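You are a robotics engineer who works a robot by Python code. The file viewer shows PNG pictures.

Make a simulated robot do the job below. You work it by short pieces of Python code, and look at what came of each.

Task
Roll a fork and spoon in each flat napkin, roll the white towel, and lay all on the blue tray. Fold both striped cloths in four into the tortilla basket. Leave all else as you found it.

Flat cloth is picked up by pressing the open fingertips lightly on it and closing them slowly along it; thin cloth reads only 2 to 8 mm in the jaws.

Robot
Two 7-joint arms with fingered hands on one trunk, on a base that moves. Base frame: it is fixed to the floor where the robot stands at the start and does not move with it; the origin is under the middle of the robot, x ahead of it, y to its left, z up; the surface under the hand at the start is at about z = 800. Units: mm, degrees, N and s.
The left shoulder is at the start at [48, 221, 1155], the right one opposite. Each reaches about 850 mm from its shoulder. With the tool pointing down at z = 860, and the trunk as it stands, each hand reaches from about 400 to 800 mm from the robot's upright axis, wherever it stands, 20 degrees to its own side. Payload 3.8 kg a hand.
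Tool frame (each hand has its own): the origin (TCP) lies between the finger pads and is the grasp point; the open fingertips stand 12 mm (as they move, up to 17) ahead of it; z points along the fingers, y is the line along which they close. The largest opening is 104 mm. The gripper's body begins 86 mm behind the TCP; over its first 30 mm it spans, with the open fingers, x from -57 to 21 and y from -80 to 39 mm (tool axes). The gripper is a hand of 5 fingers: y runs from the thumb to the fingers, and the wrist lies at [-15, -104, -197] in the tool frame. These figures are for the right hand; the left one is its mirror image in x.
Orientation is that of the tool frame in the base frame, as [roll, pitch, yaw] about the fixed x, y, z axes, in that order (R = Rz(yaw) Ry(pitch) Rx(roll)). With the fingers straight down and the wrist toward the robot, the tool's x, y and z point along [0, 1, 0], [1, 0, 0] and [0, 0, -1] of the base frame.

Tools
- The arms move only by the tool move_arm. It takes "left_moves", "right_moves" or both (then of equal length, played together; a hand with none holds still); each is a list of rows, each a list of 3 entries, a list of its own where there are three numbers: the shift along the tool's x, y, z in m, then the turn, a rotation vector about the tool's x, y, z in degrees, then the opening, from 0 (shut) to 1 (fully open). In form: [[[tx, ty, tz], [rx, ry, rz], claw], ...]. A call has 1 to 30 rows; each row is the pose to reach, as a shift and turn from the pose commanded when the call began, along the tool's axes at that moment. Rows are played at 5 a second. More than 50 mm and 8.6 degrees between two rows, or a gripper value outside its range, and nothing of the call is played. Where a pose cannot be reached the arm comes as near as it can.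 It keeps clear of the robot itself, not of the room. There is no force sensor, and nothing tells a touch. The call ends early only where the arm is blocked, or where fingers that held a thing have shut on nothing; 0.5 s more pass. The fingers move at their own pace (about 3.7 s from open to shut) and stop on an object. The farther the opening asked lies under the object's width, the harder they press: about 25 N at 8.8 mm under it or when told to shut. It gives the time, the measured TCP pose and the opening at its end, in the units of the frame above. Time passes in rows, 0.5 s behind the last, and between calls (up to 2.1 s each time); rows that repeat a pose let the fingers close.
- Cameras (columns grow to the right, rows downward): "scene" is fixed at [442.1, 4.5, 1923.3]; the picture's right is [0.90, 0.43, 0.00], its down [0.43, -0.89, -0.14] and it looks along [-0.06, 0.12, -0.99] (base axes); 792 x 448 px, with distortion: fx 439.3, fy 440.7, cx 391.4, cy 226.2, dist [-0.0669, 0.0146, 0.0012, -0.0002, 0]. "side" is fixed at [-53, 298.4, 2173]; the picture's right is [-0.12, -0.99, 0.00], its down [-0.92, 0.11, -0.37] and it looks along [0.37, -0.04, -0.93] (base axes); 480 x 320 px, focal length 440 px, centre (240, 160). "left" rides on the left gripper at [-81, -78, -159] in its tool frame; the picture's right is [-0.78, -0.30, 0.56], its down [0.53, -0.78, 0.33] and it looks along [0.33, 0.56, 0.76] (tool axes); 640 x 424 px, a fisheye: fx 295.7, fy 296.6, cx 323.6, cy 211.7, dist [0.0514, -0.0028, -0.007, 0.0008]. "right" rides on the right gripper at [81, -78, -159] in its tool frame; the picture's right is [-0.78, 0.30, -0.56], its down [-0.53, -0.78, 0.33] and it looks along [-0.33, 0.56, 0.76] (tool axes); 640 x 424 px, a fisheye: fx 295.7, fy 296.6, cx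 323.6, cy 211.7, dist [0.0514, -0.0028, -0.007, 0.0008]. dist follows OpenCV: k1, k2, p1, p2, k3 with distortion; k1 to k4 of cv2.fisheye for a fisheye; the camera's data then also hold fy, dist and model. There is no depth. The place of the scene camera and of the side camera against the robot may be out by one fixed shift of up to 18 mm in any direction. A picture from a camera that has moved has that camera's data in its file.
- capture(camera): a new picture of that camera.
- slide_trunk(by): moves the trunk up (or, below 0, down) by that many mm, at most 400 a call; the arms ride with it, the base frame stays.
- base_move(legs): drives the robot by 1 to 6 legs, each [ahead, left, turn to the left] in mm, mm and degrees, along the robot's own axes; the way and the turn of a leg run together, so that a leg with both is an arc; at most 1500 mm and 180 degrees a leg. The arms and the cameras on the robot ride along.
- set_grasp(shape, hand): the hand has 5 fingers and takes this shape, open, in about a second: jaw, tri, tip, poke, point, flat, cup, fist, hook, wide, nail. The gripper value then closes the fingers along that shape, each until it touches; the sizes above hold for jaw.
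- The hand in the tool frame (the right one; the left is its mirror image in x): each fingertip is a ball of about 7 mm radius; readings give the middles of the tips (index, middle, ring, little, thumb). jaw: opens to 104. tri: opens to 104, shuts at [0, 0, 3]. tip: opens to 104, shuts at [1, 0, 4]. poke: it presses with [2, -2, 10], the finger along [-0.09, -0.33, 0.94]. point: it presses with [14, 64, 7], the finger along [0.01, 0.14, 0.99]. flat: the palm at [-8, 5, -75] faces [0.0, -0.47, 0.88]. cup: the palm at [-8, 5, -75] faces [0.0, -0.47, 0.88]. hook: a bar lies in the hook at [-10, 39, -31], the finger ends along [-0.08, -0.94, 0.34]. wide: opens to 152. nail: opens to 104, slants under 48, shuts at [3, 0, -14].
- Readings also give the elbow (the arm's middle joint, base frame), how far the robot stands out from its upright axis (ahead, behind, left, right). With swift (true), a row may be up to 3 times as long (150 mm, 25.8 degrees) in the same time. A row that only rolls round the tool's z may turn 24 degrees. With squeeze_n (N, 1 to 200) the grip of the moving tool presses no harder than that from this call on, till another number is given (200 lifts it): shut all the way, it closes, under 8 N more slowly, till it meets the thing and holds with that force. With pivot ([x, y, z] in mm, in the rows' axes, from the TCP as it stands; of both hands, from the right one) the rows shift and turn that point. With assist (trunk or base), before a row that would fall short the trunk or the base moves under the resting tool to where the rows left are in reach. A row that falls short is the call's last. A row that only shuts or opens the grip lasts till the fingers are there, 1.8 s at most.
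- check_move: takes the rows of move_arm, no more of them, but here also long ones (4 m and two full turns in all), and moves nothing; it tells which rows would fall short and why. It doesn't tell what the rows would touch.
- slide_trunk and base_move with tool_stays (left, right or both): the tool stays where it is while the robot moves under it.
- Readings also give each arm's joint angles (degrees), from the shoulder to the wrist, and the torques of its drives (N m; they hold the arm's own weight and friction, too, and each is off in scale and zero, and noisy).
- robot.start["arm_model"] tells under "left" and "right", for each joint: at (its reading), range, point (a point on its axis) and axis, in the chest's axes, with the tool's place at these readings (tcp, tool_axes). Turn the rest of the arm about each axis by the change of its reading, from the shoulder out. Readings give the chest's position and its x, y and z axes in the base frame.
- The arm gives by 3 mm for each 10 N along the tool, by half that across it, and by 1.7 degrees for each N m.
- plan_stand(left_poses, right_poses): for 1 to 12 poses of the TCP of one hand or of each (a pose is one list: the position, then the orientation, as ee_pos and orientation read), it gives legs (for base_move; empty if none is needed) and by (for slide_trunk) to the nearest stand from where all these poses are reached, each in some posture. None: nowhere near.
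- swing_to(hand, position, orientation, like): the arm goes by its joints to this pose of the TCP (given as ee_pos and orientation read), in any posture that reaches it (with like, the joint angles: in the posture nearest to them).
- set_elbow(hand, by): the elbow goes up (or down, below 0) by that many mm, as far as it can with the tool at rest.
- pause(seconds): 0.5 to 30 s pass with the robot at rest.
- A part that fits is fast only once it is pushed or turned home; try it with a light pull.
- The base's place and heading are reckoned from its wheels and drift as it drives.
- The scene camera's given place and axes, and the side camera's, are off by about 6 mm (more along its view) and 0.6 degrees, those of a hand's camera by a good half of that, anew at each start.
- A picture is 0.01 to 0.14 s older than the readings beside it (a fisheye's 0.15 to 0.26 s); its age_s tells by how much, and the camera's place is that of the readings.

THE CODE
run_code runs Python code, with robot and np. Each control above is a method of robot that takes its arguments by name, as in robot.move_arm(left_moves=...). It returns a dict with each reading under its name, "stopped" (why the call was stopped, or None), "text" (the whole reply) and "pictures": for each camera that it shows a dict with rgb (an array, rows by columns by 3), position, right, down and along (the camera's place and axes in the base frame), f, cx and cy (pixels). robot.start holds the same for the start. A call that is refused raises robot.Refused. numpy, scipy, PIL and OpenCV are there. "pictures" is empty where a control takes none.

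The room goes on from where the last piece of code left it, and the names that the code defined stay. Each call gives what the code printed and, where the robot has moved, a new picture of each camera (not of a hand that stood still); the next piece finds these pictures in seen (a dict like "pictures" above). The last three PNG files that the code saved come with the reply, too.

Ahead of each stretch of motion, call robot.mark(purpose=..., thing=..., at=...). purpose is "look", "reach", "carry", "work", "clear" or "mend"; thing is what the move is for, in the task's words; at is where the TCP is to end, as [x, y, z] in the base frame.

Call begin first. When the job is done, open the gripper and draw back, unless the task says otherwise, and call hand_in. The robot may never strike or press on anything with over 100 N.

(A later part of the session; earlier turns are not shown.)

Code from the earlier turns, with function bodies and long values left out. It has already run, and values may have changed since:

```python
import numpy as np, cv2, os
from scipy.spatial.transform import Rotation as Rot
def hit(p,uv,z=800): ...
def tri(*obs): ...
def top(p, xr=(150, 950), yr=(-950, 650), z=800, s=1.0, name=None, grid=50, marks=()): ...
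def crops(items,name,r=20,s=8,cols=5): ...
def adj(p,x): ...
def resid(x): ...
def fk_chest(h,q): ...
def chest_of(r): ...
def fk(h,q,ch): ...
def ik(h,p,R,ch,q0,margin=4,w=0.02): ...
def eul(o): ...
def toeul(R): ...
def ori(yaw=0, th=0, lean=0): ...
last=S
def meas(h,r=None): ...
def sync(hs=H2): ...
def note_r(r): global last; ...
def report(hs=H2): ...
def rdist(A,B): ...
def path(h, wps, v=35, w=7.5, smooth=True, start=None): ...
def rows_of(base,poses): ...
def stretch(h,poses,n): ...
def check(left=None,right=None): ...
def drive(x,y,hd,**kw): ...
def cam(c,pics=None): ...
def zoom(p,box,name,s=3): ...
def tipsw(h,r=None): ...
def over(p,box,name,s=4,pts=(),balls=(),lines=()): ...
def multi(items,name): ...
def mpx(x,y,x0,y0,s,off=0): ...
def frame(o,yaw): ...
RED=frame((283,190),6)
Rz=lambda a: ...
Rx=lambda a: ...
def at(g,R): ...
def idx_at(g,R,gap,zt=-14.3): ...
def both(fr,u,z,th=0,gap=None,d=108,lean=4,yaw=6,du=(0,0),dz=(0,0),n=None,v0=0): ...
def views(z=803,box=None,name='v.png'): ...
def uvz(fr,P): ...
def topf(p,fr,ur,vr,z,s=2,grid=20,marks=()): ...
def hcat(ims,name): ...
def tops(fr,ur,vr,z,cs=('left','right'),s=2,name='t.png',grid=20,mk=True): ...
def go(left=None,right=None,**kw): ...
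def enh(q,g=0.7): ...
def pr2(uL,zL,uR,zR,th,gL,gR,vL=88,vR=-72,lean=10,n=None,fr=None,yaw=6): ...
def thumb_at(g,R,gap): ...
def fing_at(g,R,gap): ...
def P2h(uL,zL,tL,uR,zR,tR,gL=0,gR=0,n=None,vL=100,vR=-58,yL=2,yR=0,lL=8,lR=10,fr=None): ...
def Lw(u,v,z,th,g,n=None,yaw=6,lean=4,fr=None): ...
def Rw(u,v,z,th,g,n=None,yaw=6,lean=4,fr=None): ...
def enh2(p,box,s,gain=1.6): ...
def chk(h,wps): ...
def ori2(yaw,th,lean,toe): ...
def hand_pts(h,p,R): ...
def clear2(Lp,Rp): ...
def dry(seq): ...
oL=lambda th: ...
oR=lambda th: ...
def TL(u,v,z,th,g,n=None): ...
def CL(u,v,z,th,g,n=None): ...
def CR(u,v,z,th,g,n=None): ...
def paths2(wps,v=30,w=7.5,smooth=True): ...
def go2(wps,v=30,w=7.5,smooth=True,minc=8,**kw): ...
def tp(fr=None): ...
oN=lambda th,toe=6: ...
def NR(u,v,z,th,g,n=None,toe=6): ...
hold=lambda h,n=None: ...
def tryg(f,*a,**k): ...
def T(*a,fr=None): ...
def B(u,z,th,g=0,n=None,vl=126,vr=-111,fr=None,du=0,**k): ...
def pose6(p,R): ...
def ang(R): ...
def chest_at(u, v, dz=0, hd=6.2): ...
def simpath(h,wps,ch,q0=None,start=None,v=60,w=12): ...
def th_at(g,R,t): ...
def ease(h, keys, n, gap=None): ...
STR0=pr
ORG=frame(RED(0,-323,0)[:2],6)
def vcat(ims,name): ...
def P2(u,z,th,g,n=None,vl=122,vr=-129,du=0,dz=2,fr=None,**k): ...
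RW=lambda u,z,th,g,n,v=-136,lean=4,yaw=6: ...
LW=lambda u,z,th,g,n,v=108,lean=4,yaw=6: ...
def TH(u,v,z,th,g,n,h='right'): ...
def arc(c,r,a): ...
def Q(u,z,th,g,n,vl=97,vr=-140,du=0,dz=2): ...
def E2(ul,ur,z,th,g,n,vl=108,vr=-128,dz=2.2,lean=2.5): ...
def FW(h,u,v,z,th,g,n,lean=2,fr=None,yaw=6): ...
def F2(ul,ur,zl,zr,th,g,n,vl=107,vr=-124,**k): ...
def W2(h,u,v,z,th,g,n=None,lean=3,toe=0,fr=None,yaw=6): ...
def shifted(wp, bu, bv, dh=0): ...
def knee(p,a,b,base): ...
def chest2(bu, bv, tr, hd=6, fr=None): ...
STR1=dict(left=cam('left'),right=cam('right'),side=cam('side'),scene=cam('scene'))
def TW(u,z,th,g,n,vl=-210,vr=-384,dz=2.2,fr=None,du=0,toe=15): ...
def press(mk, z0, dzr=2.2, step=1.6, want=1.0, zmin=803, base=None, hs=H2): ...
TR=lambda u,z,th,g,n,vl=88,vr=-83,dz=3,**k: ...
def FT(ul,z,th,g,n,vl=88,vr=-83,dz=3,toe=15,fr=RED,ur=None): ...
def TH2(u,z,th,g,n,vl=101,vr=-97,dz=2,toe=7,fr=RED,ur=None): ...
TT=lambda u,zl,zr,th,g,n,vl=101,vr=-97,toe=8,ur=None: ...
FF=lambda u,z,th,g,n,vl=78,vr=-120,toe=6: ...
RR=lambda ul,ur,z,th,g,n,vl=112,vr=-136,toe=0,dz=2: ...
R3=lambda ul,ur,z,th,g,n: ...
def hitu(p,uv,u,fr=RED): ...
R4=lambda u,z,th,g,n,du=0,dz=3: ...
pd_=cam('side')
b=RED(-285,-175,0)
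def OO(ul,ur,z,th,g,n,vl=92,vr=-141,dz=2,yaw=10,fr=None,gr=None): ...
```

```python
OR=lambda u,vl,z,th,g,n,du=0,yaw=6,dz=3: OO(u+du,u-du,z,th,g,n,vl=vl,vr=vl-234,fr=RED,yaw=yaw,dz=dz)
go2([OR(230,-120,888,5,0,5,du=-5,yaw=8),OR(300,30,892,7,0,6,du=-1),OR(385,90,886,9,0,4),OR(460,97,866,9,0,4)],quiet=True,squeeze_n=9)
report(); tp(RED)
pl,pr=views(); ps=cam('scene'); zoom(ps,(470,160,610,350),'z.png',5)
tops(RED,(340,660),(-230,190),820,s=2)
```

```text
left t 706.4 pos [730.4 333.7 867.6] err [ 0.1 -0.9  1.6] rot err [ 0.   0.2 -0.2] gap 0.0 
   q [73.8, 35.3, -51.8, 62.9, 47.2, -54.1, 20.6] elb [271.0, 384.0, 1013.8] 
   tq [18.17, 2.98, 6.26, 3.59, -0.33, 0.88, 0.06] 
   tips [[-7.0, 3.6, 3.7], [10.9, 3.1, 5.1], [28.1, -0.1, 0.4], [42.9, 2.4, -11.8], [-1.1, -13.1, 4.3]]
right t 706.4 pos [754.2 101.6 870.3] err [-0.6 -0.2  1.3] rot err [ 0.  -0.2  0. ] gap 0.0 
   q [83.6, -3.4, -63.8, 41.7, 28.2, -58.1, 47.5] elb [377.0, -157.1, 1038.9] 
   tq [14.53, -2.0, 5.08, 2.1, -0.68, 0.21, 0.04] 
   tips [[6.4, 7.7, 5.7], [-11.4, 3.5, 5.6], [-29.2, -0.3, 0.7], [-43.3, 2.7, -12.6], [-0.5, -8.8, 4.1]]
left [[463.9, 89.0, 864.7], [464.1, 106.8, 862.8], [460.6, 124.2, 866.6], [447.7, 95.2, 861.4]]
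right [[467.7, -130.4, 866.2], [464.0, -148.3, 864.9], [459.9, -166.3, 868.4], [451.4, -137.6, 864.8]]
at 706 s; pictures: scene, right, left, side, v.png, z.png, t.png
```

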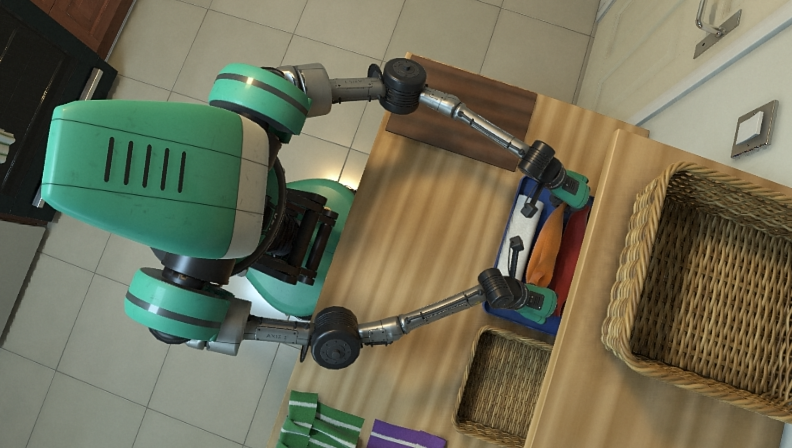

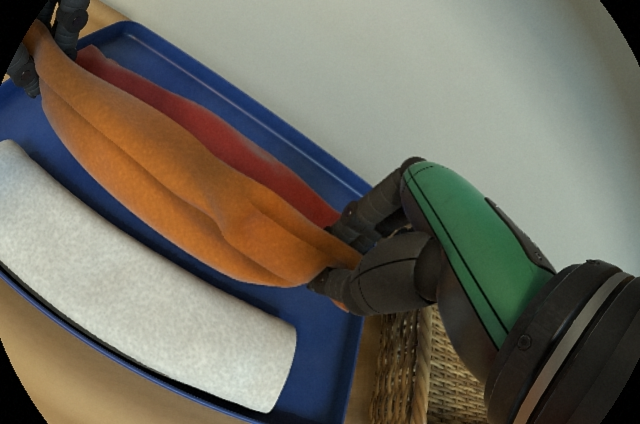

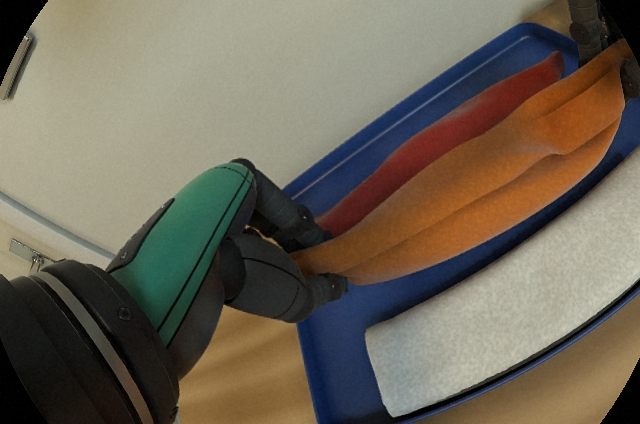

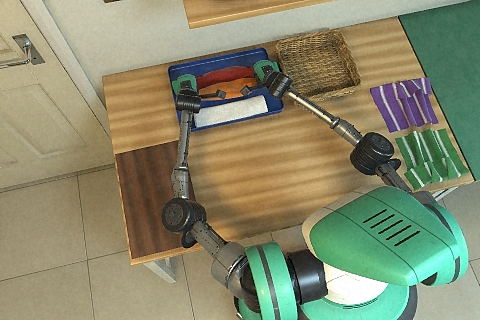

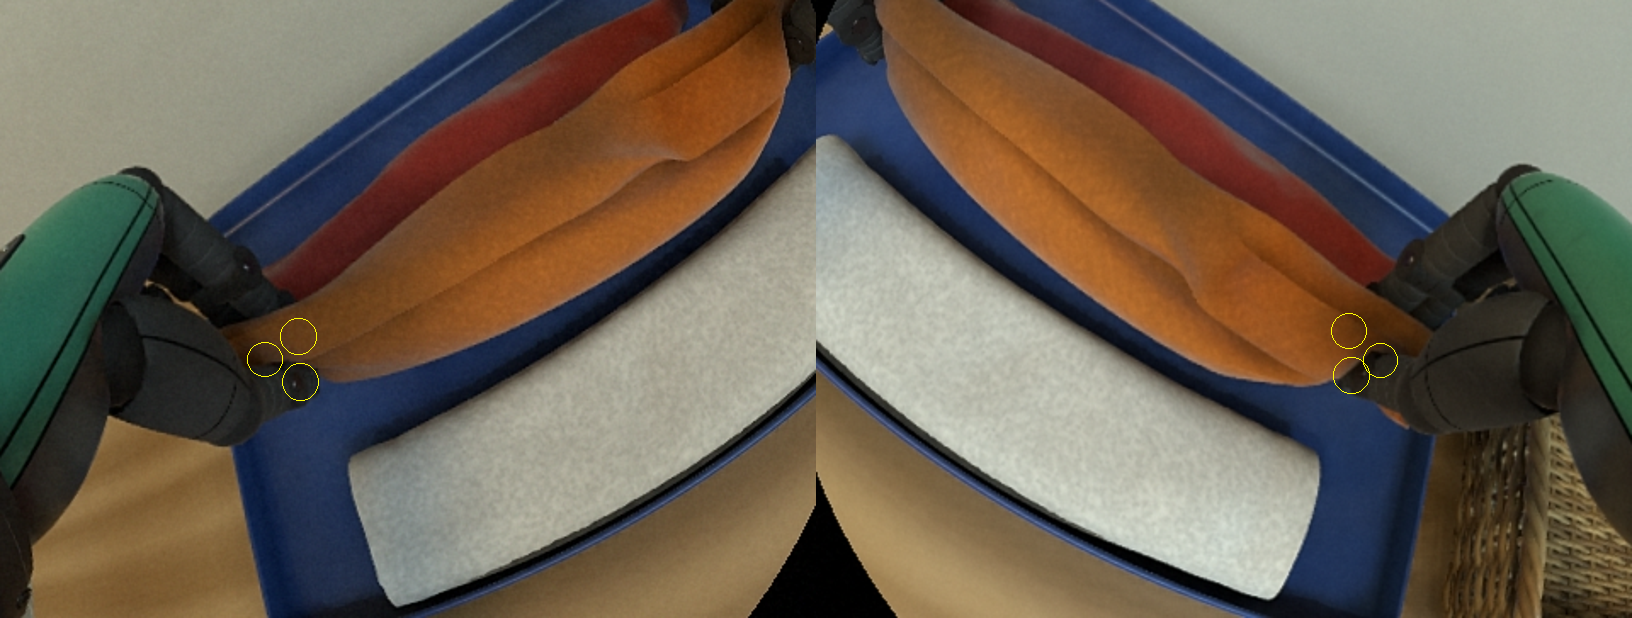

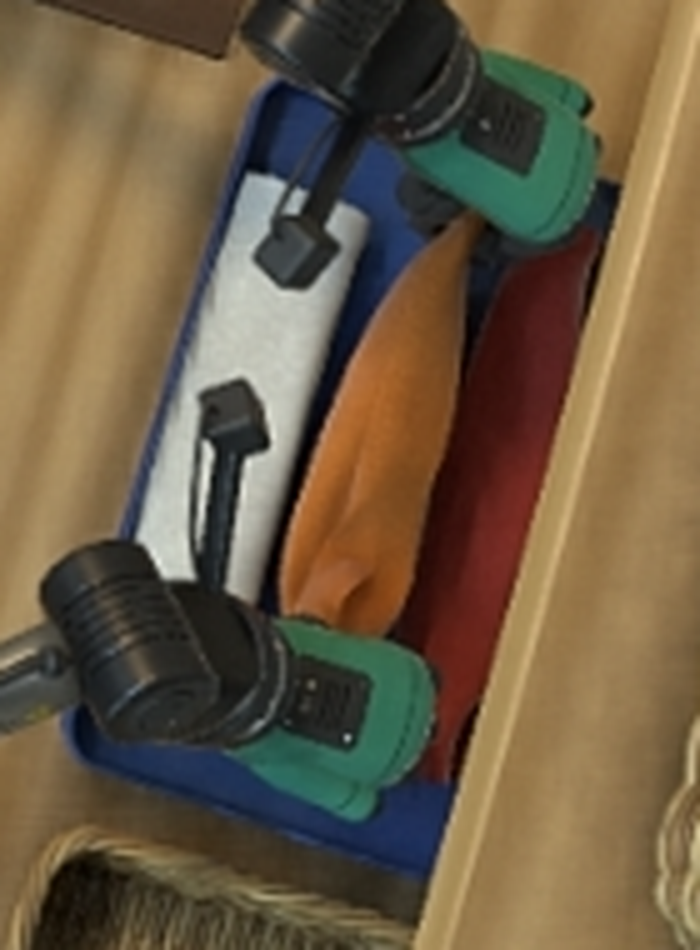

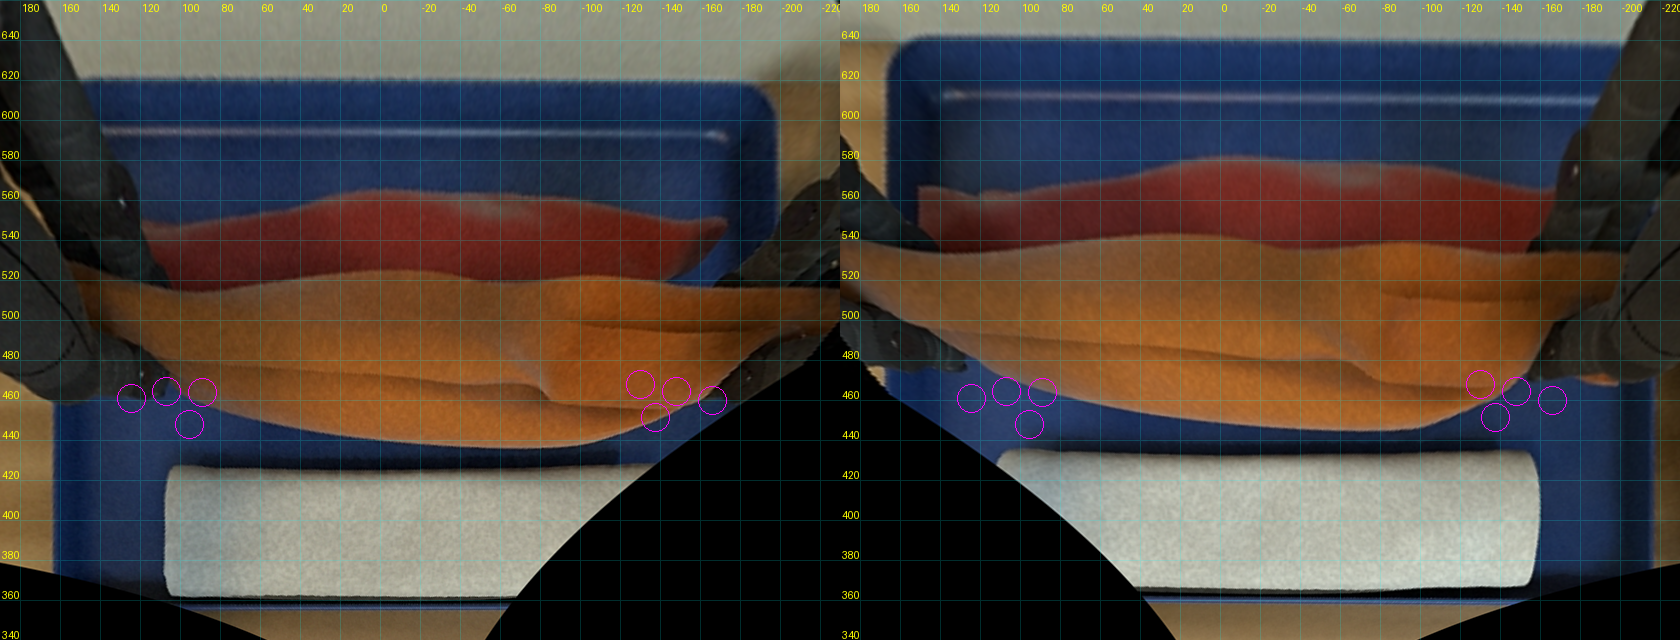

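```python
go2([OR(466,97,842,6,0,3,du=-1),OR(468,97,824,4,0,3,du=-1),OR(468,97,818.5,3,0,2,du=-1)],quiet=True,squeeze_n=9); report()
robot.mark(purpose="clear",thing="orange napkin roll",at=RED(430,-30,895).tolist())
go2([OR(471,97,819,2,20,3,du=-1),OR(473,97,822,2,34,3,du=-1),OR(472,97,852,3,42,3,du=-1),OR(445,90,892,6,46,3)],quiet=True)
pl,pr=views(); pd_=cam('side'); zoom(pd_,(160,35,320,145),'z.png',7)
tops(RED,(340,660),(-230,190),818,s=2,mk=False)
```

```text
right hand would fall short: row 5, 6, 7, 8 (row 5: the arm is stretched; short by 3.0 mm and 0.0 degrees; the last pose is in reach with the trunk moved by -150.0 mm; with assist the robot looks for a place from which the rows are in reach)
left fingertips at the last pose, as now bent (base frame): [[741.0, 328.0, 816.0], [739.0, 346.0, 814.0], [735.0, 362.0, 819.0], [735.0, 378.0, 830.0], [725.0, 332.0, 815.0]]
right fingertips at the last pose, as now bent (base frame): [[770.0, 110.0, 818.0], [769.0, 92.0, 816.0], [767.0, 75.0, 820.0], [770.0, 60.0, 833.0], [754.0, 102.0, 818.0]]
Traceback (most recent call last):
  File "code280", line 1, in <module>
    go2([OR(466,97,842,6,0,3,du=-1),OR(468,97,824,4,0,3,du=-1),OR(468,97,818.5,3,0,2,du=-1)],quiet=True,squeeze_n=9); report()
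    ~~~^^^^^^^^^^^^^^^^^^^^^^^^^^^^^^^^^^^^^^^^^^^^^^^^^^^^^^^^^^^^^^^^^^^^^^^^^^^^^^^^^^^^^^^^^^^^^^^^^^^^^^^^^^^^^
  File "code110", line 12, in go2
    return go(A,B,**kw)
  File "code39", line 10, in go
    return _go1(E.get('left'),E.get('right'),**kw)
  File "code11", line 9, in go
    if 'every row is in reach' not in r['text']: print(r['text']); raise RuntimeError('not in reach; nothing moved')
                                                                   ^^^^^^^^^^^^^^^^^^^^^^^^^^^^^^^^^^^^^^^^^^^^^^^^^
RuntimeError: not in reach; nothing moved
at 706 s; pictures: scene, side
```

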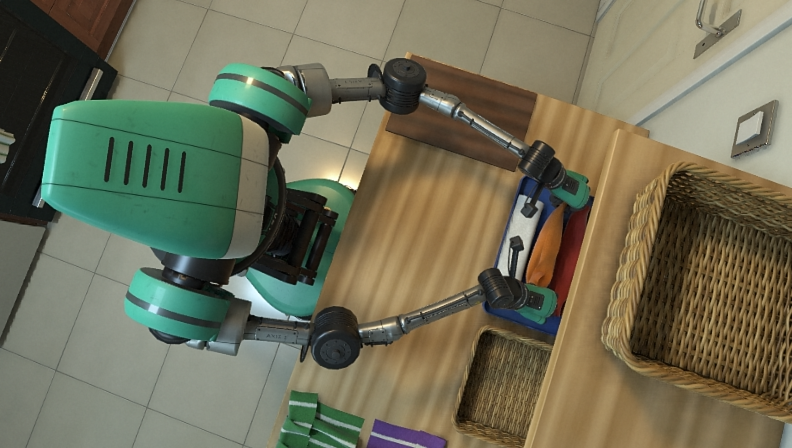

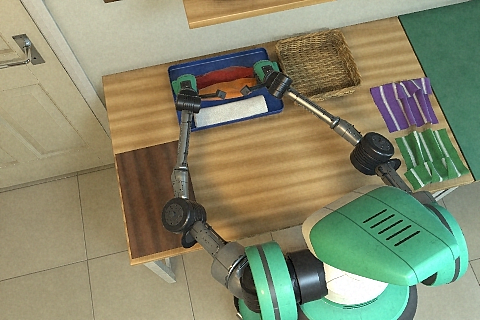

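```python
def OR2(u,z,th,g,n,vl=97): return [W2('left',u-1,vl,z,th-3,g,n,lean=1.5,toe=1,fr=RED),W2('right',u+1,vl-234,z+3,th,g,n,lean=3.5,toe=9,fr=RED)]
go2([OR2(465,842,11,0,3),OR2(467,824,11,0,3),OR2(467,818.5,11,0,2)],quiet=True,squeeze_n=9); report()
robot.mark(purpose="clear",thing="orange napkin roll",at=RED(430,-30,895).tolist())
go2([OR2(470,820,11,20,3),OR2(472,824,11,32,3),OR2(472,853,11,40,3),OR2(445,892,10,46,3,vl=90)],quiet=True)
pl,pr=views(); pd_=cam('side'); zoom(pd_,(160,35,320,145),'z.png',7)
tops(RED,(340,660),(-230,190),818,s=2,mk=False)
```

```text
left t 708.4 pos [736.1 334.9 819.3] err [-0.2 -0.3  0.8] rot err [-0.1 -0.1 -0.1] gap 0.0 
   q [71.6, 32.2, -52.6, 56.1, 47.0, -48.6, 18.4] elb [275.0, 370.0, 1001.0] 
   tq [18.38, 3.01, 5.85, 3.75, -0.2, 0.84, 0.01] 
   tips [[-7.0, 3.6, 3.7], [10.9, 3.1, 5.1], [28.1, -0.1, 0.4], [42.9, 2.4, -11.8], [-1.1, -13.1, 4.3]]
right t 708.4 pos [762.6 103.4 822.7] err [-0.2  0.7  1.2] rot err [ 0.2 -0.1 -0.1] gap 0.0 
   q [85.4, -2.3, -80.1, 35.7, 43.3, -42.8, 43.6] elb [378.1, -158.8, 1040.1] 
   tq [14.83, -1.25, 5.49, 0.26, -0.49, 0.16, -0.04] 
   tips [[6.4, 7.7, 5.7], [-11.4, 3.5, 5.6], [-29.2, -0.3, 0.7], [-43.3, 2.7, -12.6], [-0.5, -8.8, 4.1]]
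at 711 s; pictures: scene, right, left, side, v.png, z.png, t.png
```

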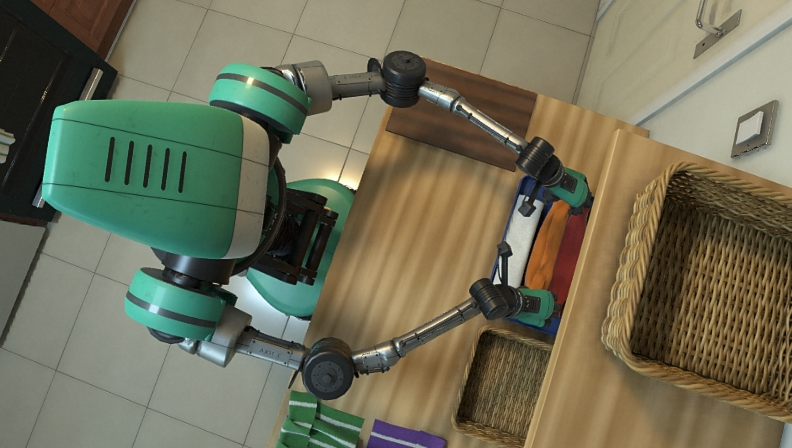

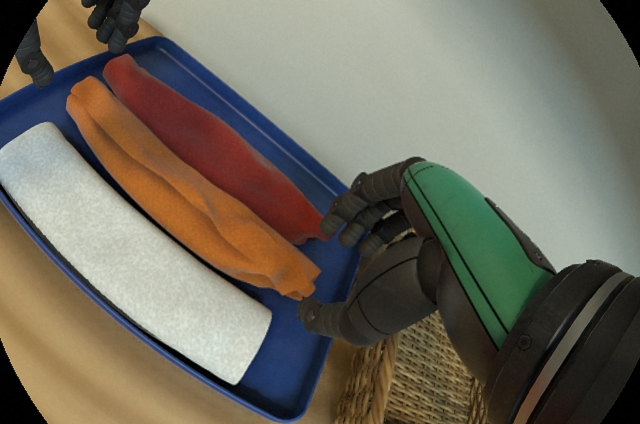

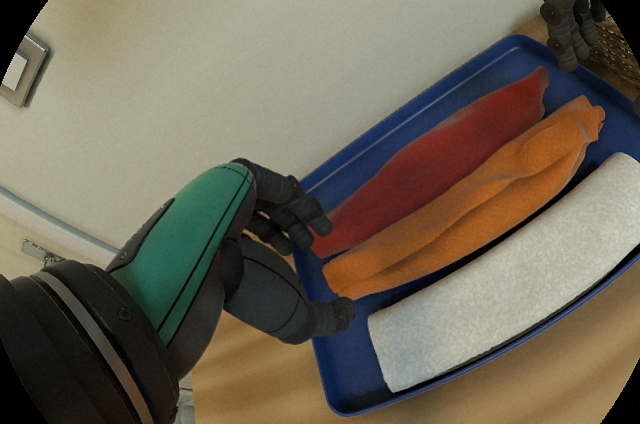

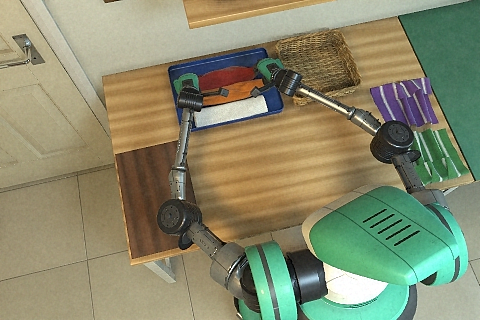

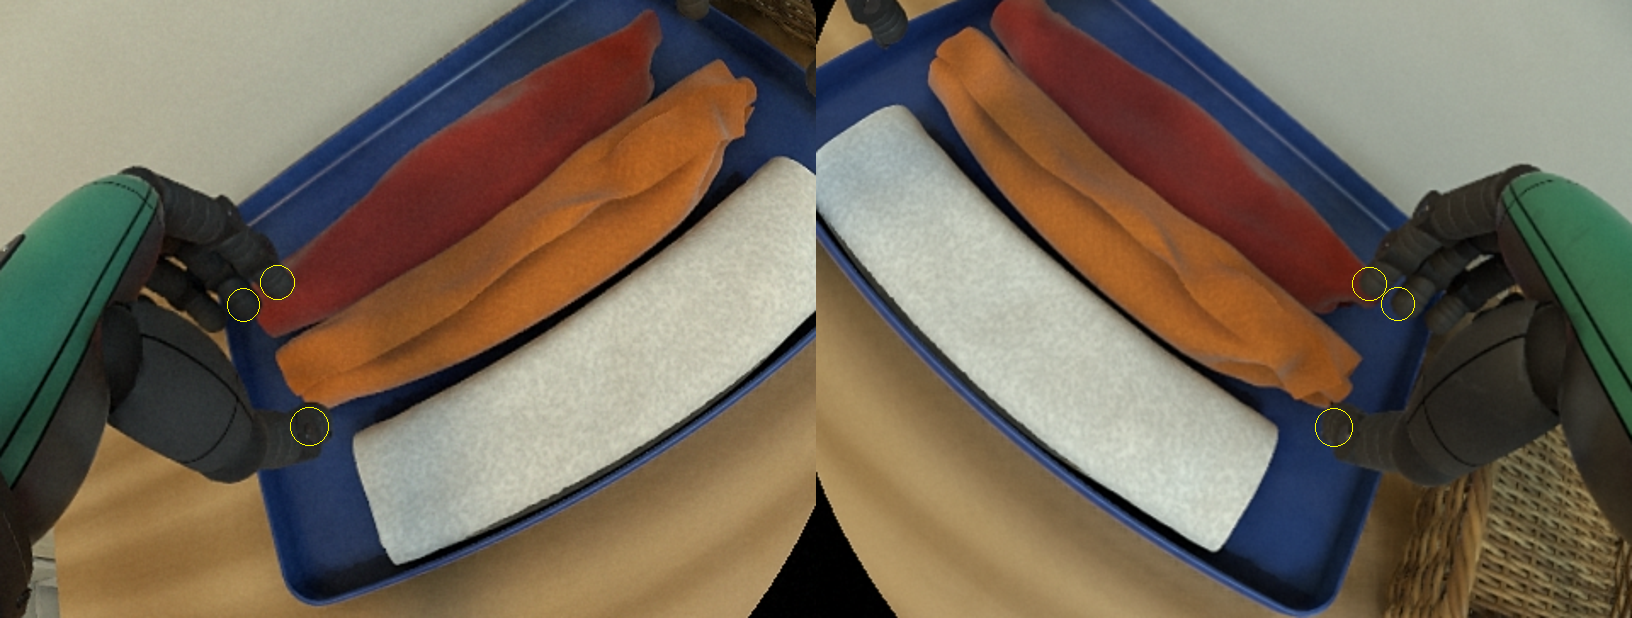

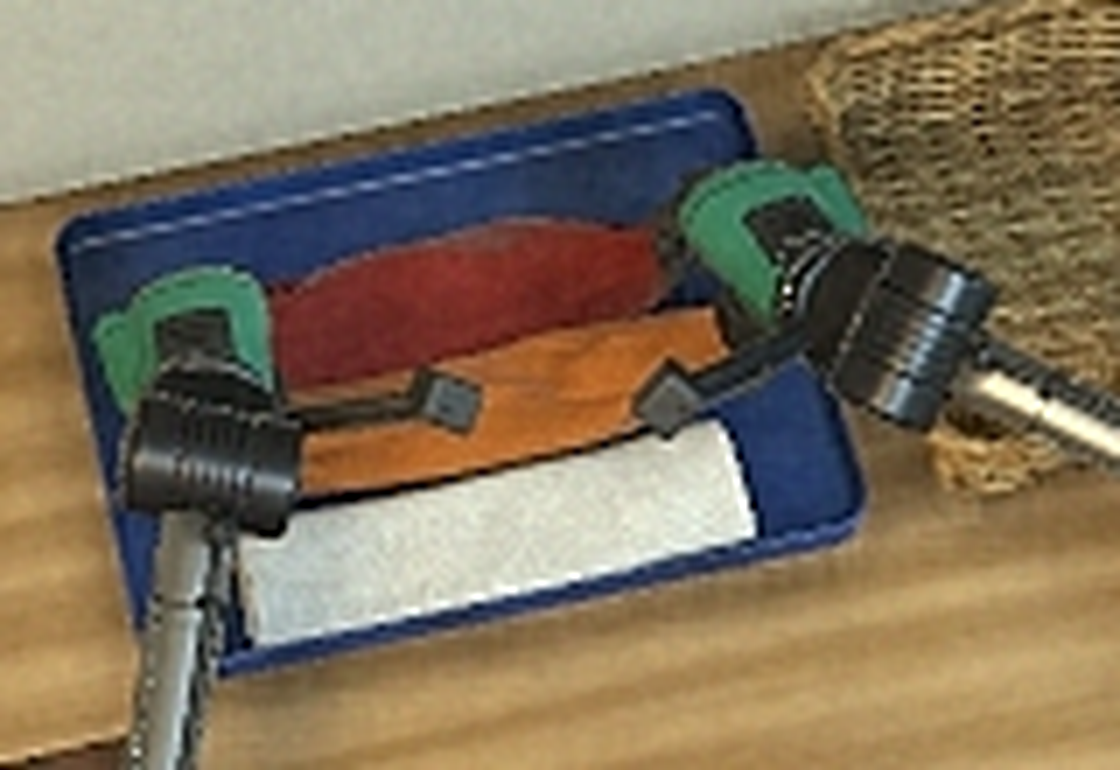

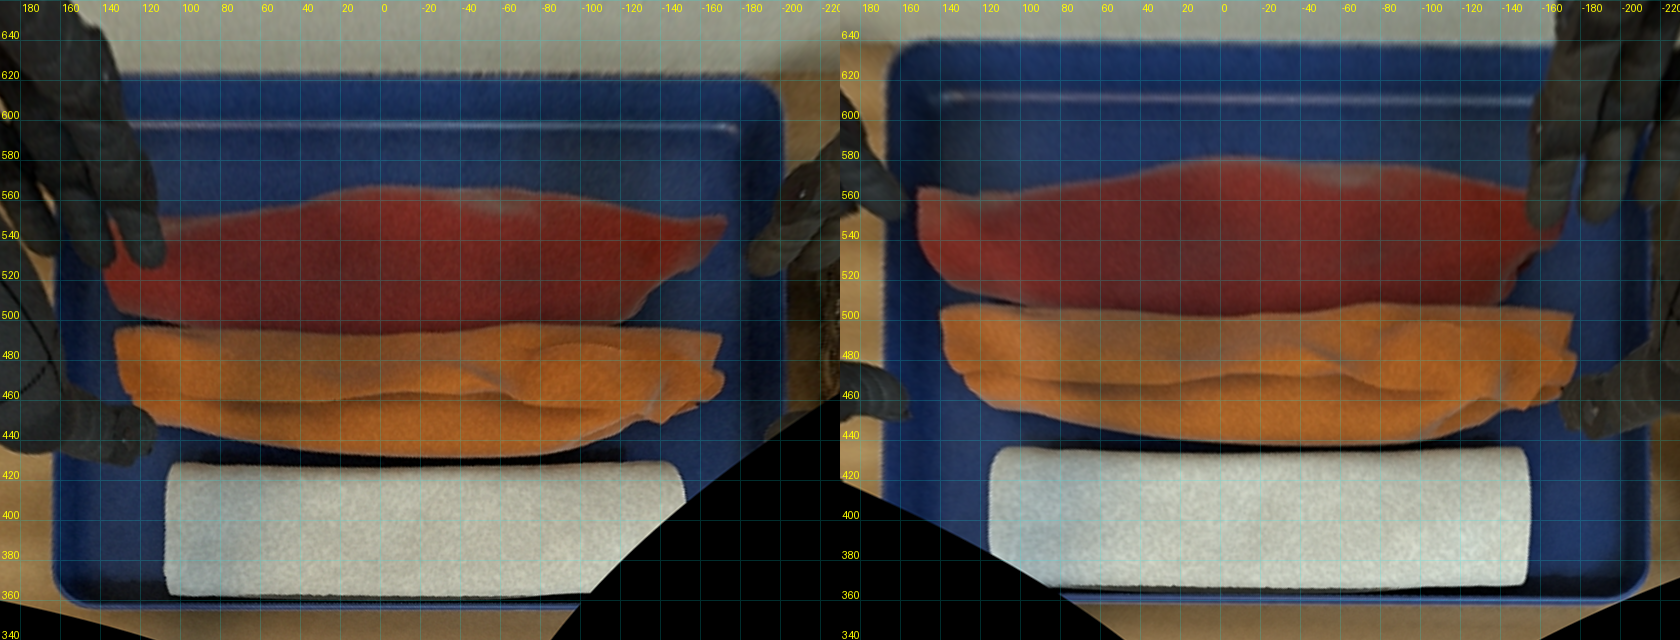

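```python
hcat([topf(q,ORG,(-50,430),(-450,-160),806,2,20) for q in (STR1['left'],STR1['right'],STR0)],'t.png')
hcat([enh2(STR1['left'],(320,10,640,380),2.6),enh2(STR1['right'],(0,40,360,424),2.6)],'z.png')
pd_=cam('side'); zoom(pd_,(355,65,480,200),'z2.png',8)
```

```text
at 711 s; pictures: t.png, z.png, z2.png
```

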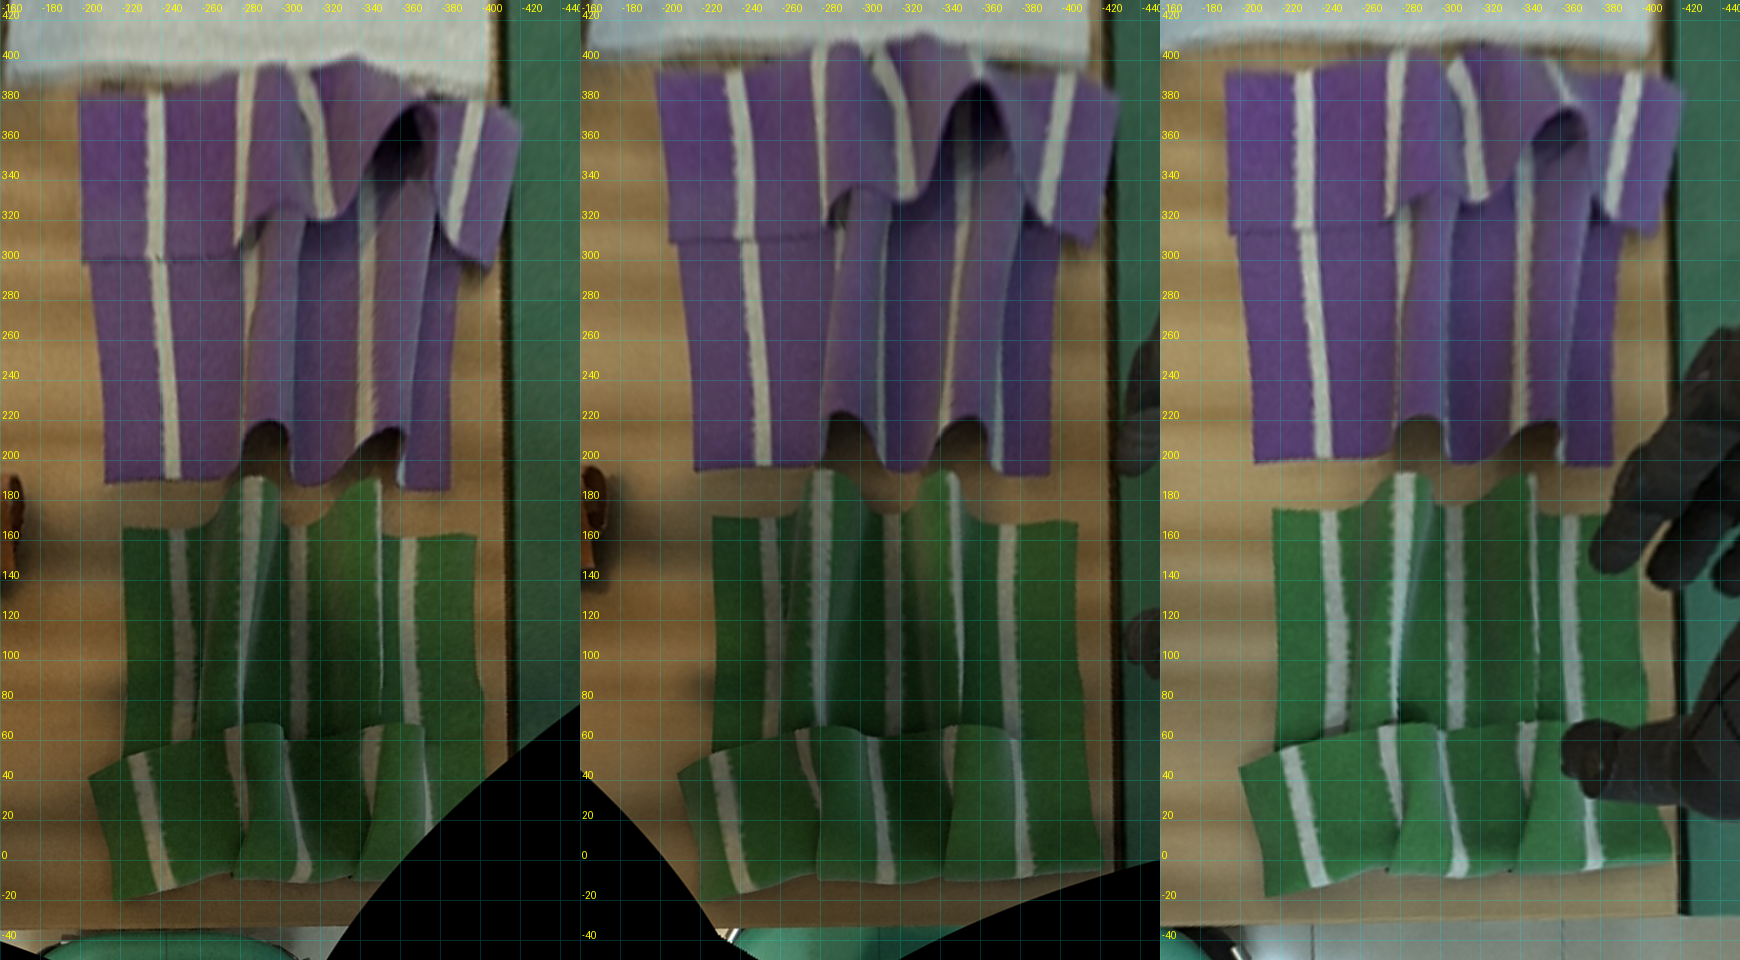

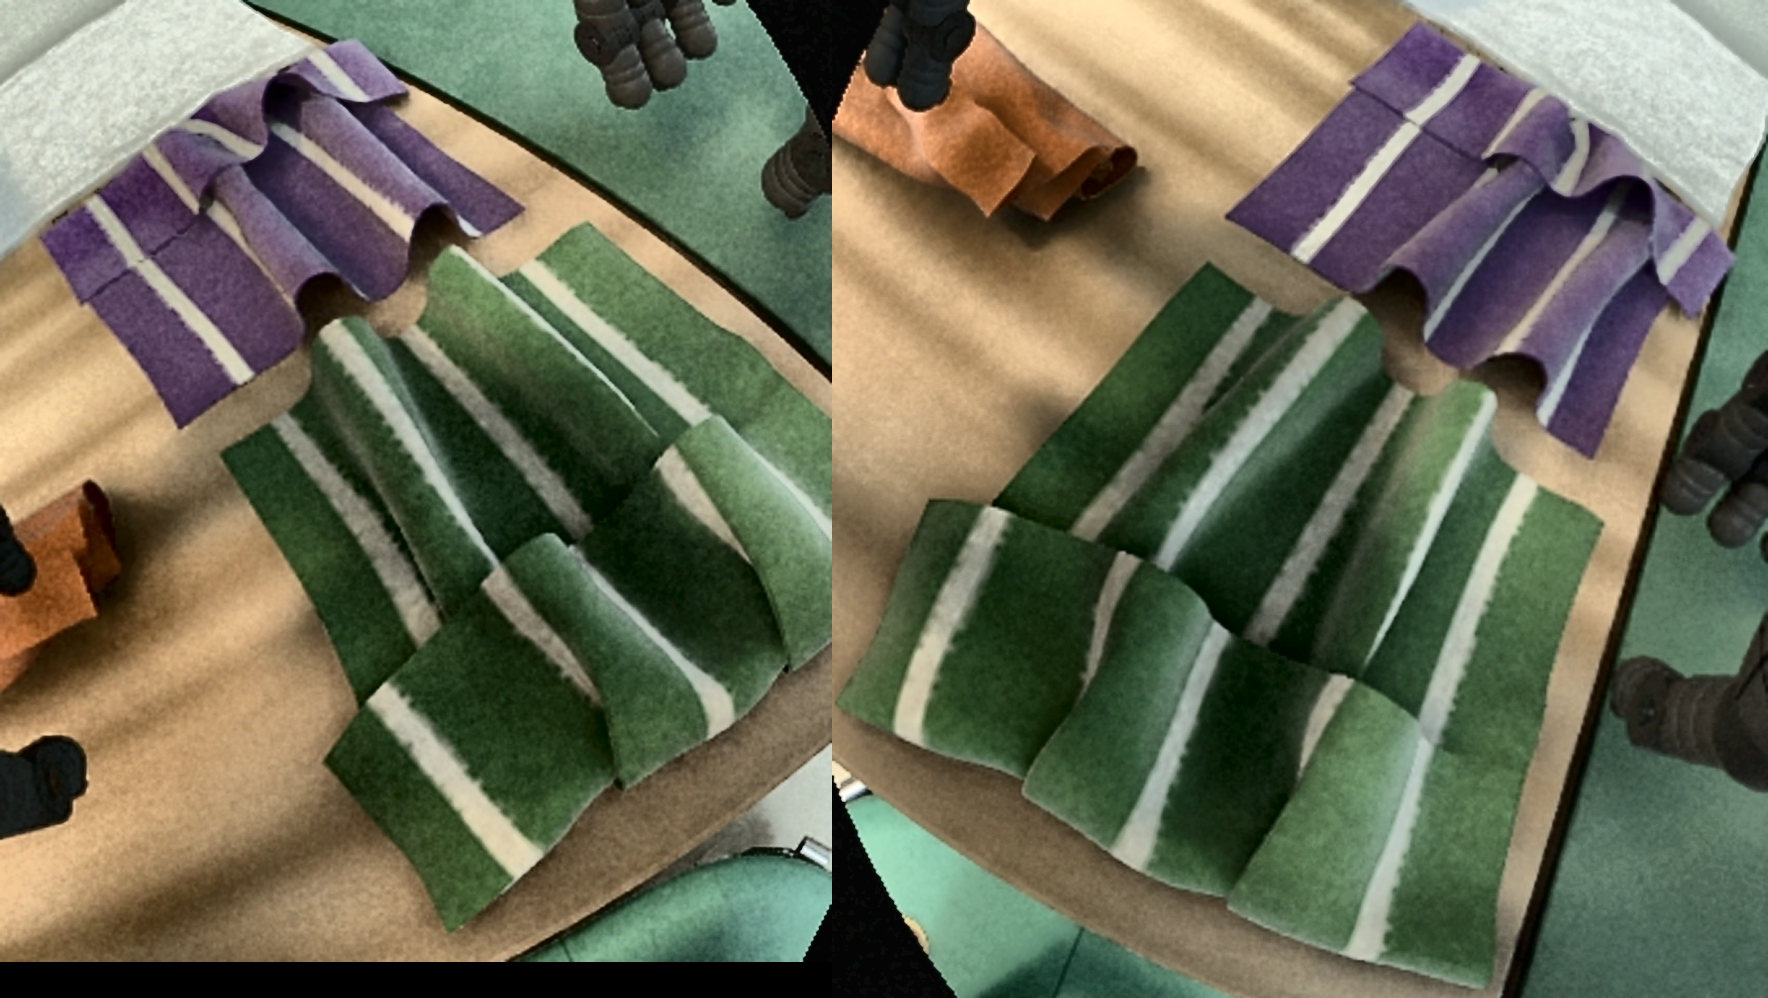

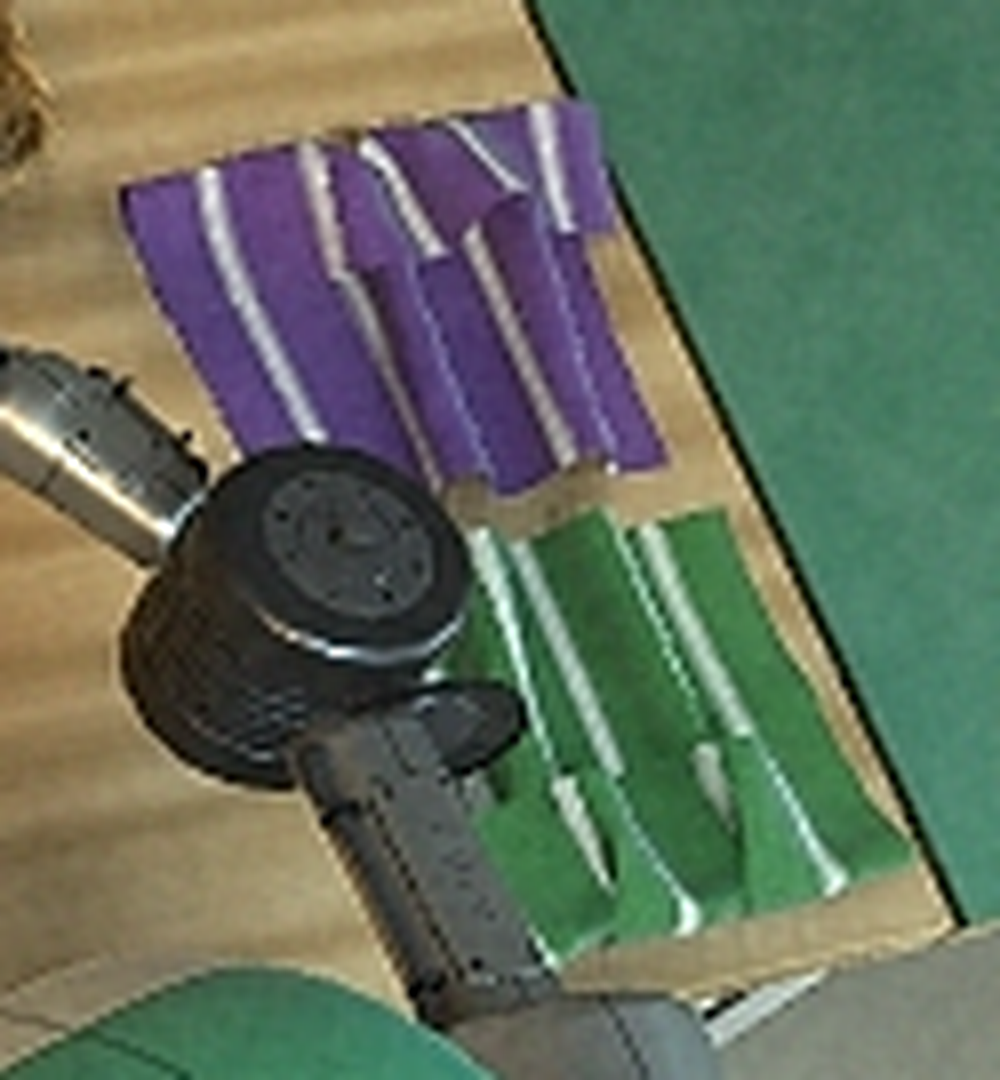

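```python
def tst(h,wps,ch):
    q0=np.array([60,35,-55,100,30,-65,45.]); q,e=ik(h,wps[0][0],wps[0][1],ch,q0)
    w,mm,o=simpath(h,wps[1:],ch,q0=q,start=list(wps[0])[:3]); el=[q[3] for q,e in o]
    return (round(max(w,e)),int(min(el)),int(max(el)))
for bu,bv,hd,tr in [(-280,-170,6,-40),(-280,-170,6,-90),(-280,-130,-6,-40),(-275,-110,-10,-40),(-270,-90,-14,-40)]:
    ch=chest2(bu,bv,tr,hd=hd)
    res=dict(
     purL=tst('left',[W2('left',222,-232,810,2,0,toe=28),W2('left',260,-150,1065,5,0,toe=28),W2('left',190,65,1040,5,0,toe=28),W2('left',330,65,920,5,0,toe=28),W2('left',220,65,812,2,0,toe=28)],ch),
     purR=tst('right',[W2('right',222,-382,810,2,0,toe=8),W2('right',260,-375,1065,5,0,toe=8),W2('right',190,-160,1040,5,0,toe=8),W2('right',330,-160,920,5,0,toe=8),W2('right',220,-160,812,2,0,toe=8)],ch),
     grL=tst('left',[W2('left',142,-238,810,0,0,toe=20),W2('left',220,-160,1065,5,0,toe=20)],ch),
     grR=tst('right',[W2('right',142,-388,810,0,0,toe=16),W2('right',220,-385,1065,5,0,toe=16)],ch),
     B=tst('left',[W2('left',250,-45,810,1,0,toe=90),W2('left',280,-45,1020,5,0,toe=60),W2('left',430,-30,950,8,0,toe=5),W2('left',548,-30,822,18,0,toe=5)],ch))
    print(bu,bv,hd,tr,res)
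```

```text
-280 -170 6 -40 {'purL': (0, 97, 125), 'purR': (0, 93, 125), 'grL': (0, 114, 122), 'grR': (0, 122, 137), 'B': (0, 18, 96)}
-280 -170 6 -90 {'purL': (0, 100, 123), 'purR': (0, 96, 129), 'grL': (0, 112, 125), 'grR': (6, 119, 140), 'B': (0, 43, 97)}
-280 -130 -6 -40 {'purL': (0, 109, 135), 'purR': (0, 84, 114), 'grL': (0, 121, 127), 'grR': (0, 110, 126), 'B': (0, 53, 108)}
-275 -110 -10 -40 {'purL': (0, 114, 139), 'purR': (0, 82, 113), 'grL': (0, 122, 128), 'grR': (0, 107, 122), 'B': (0, 61, 112)}
-270 -90 -14 -40 {'purL': (8, 118, 140), 'purR': (0, 81, 113), 'grL': (0, 124, 129), 'grR': (0, 103, 118), 'B': (0, 68, 116)}
at 711 s; pictures: none, as the robot has not moved
```

```python
def predrive(wp,bu,bv,hd):
    x0,y0,h0=last['robot x, y, heading']; Rz=Rot.from_euler('z',h0-hd,degrees=True).as_matrix()
    return (np.array([x0,y0,0])+Rz@(wp[0]-ORG(bu,bv,0)),Rz@wp[1],wp[2],wp[3])
robot.mark(purpose="reach",thing="purple striped cloth",at=ORG(222,-226,811).tolist())
ST=(-278,-125,-7)
a=predrive(W2('left',215,-215,890,3,44,7,lean=2,toe=0),*ST); b=predrive(W2('right',215,-440,892,3,44,7,lean=2.5,toe=0),*ST)
print(uvz(RED,a[0]),uvz(RED,b[0]))
go2([[W2('left',370,40,908,8,44,4,lean=2,toe=0,fr=RED,yaw=9),W2('right',375,-190,912,8,44,4,lean=3,toe=4,fr=RED,yaw=9)],[a,b]],quiet=True)
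q=ORG(ST[0],ST[1],0); r=drive(q[0],q[1],ST[2]); print(uvz(ORG,[*last['robot x, y, heading'][:2],0]))
tp(ORG)
pl,pr=views()
tops(ORG,(100,420),(-460,-130),803,s=2.4)
```

```text
[ 215.43723003 -151.95021178  890.        ] [ 267.1984209  -370.91545815  892.        ]
base [49.3, -287.2, -7.5] None
[-282.30074962 -127.1575466     0.        ]
left [[239.3, -232.9, 888.2], [239.5, -214.8, 887.9], [240.9, -198.5, 892.0], [180.9, -225.7, 885.9]]
right [[237.9, -446.3, 889.5], [237.7, -462.0, 889.7], [238.2, -479.1, 893.0], [178.8, -450.7, 887.1]]
at 717 s; pictures: scene, right, left, side, v.png, t.png
```

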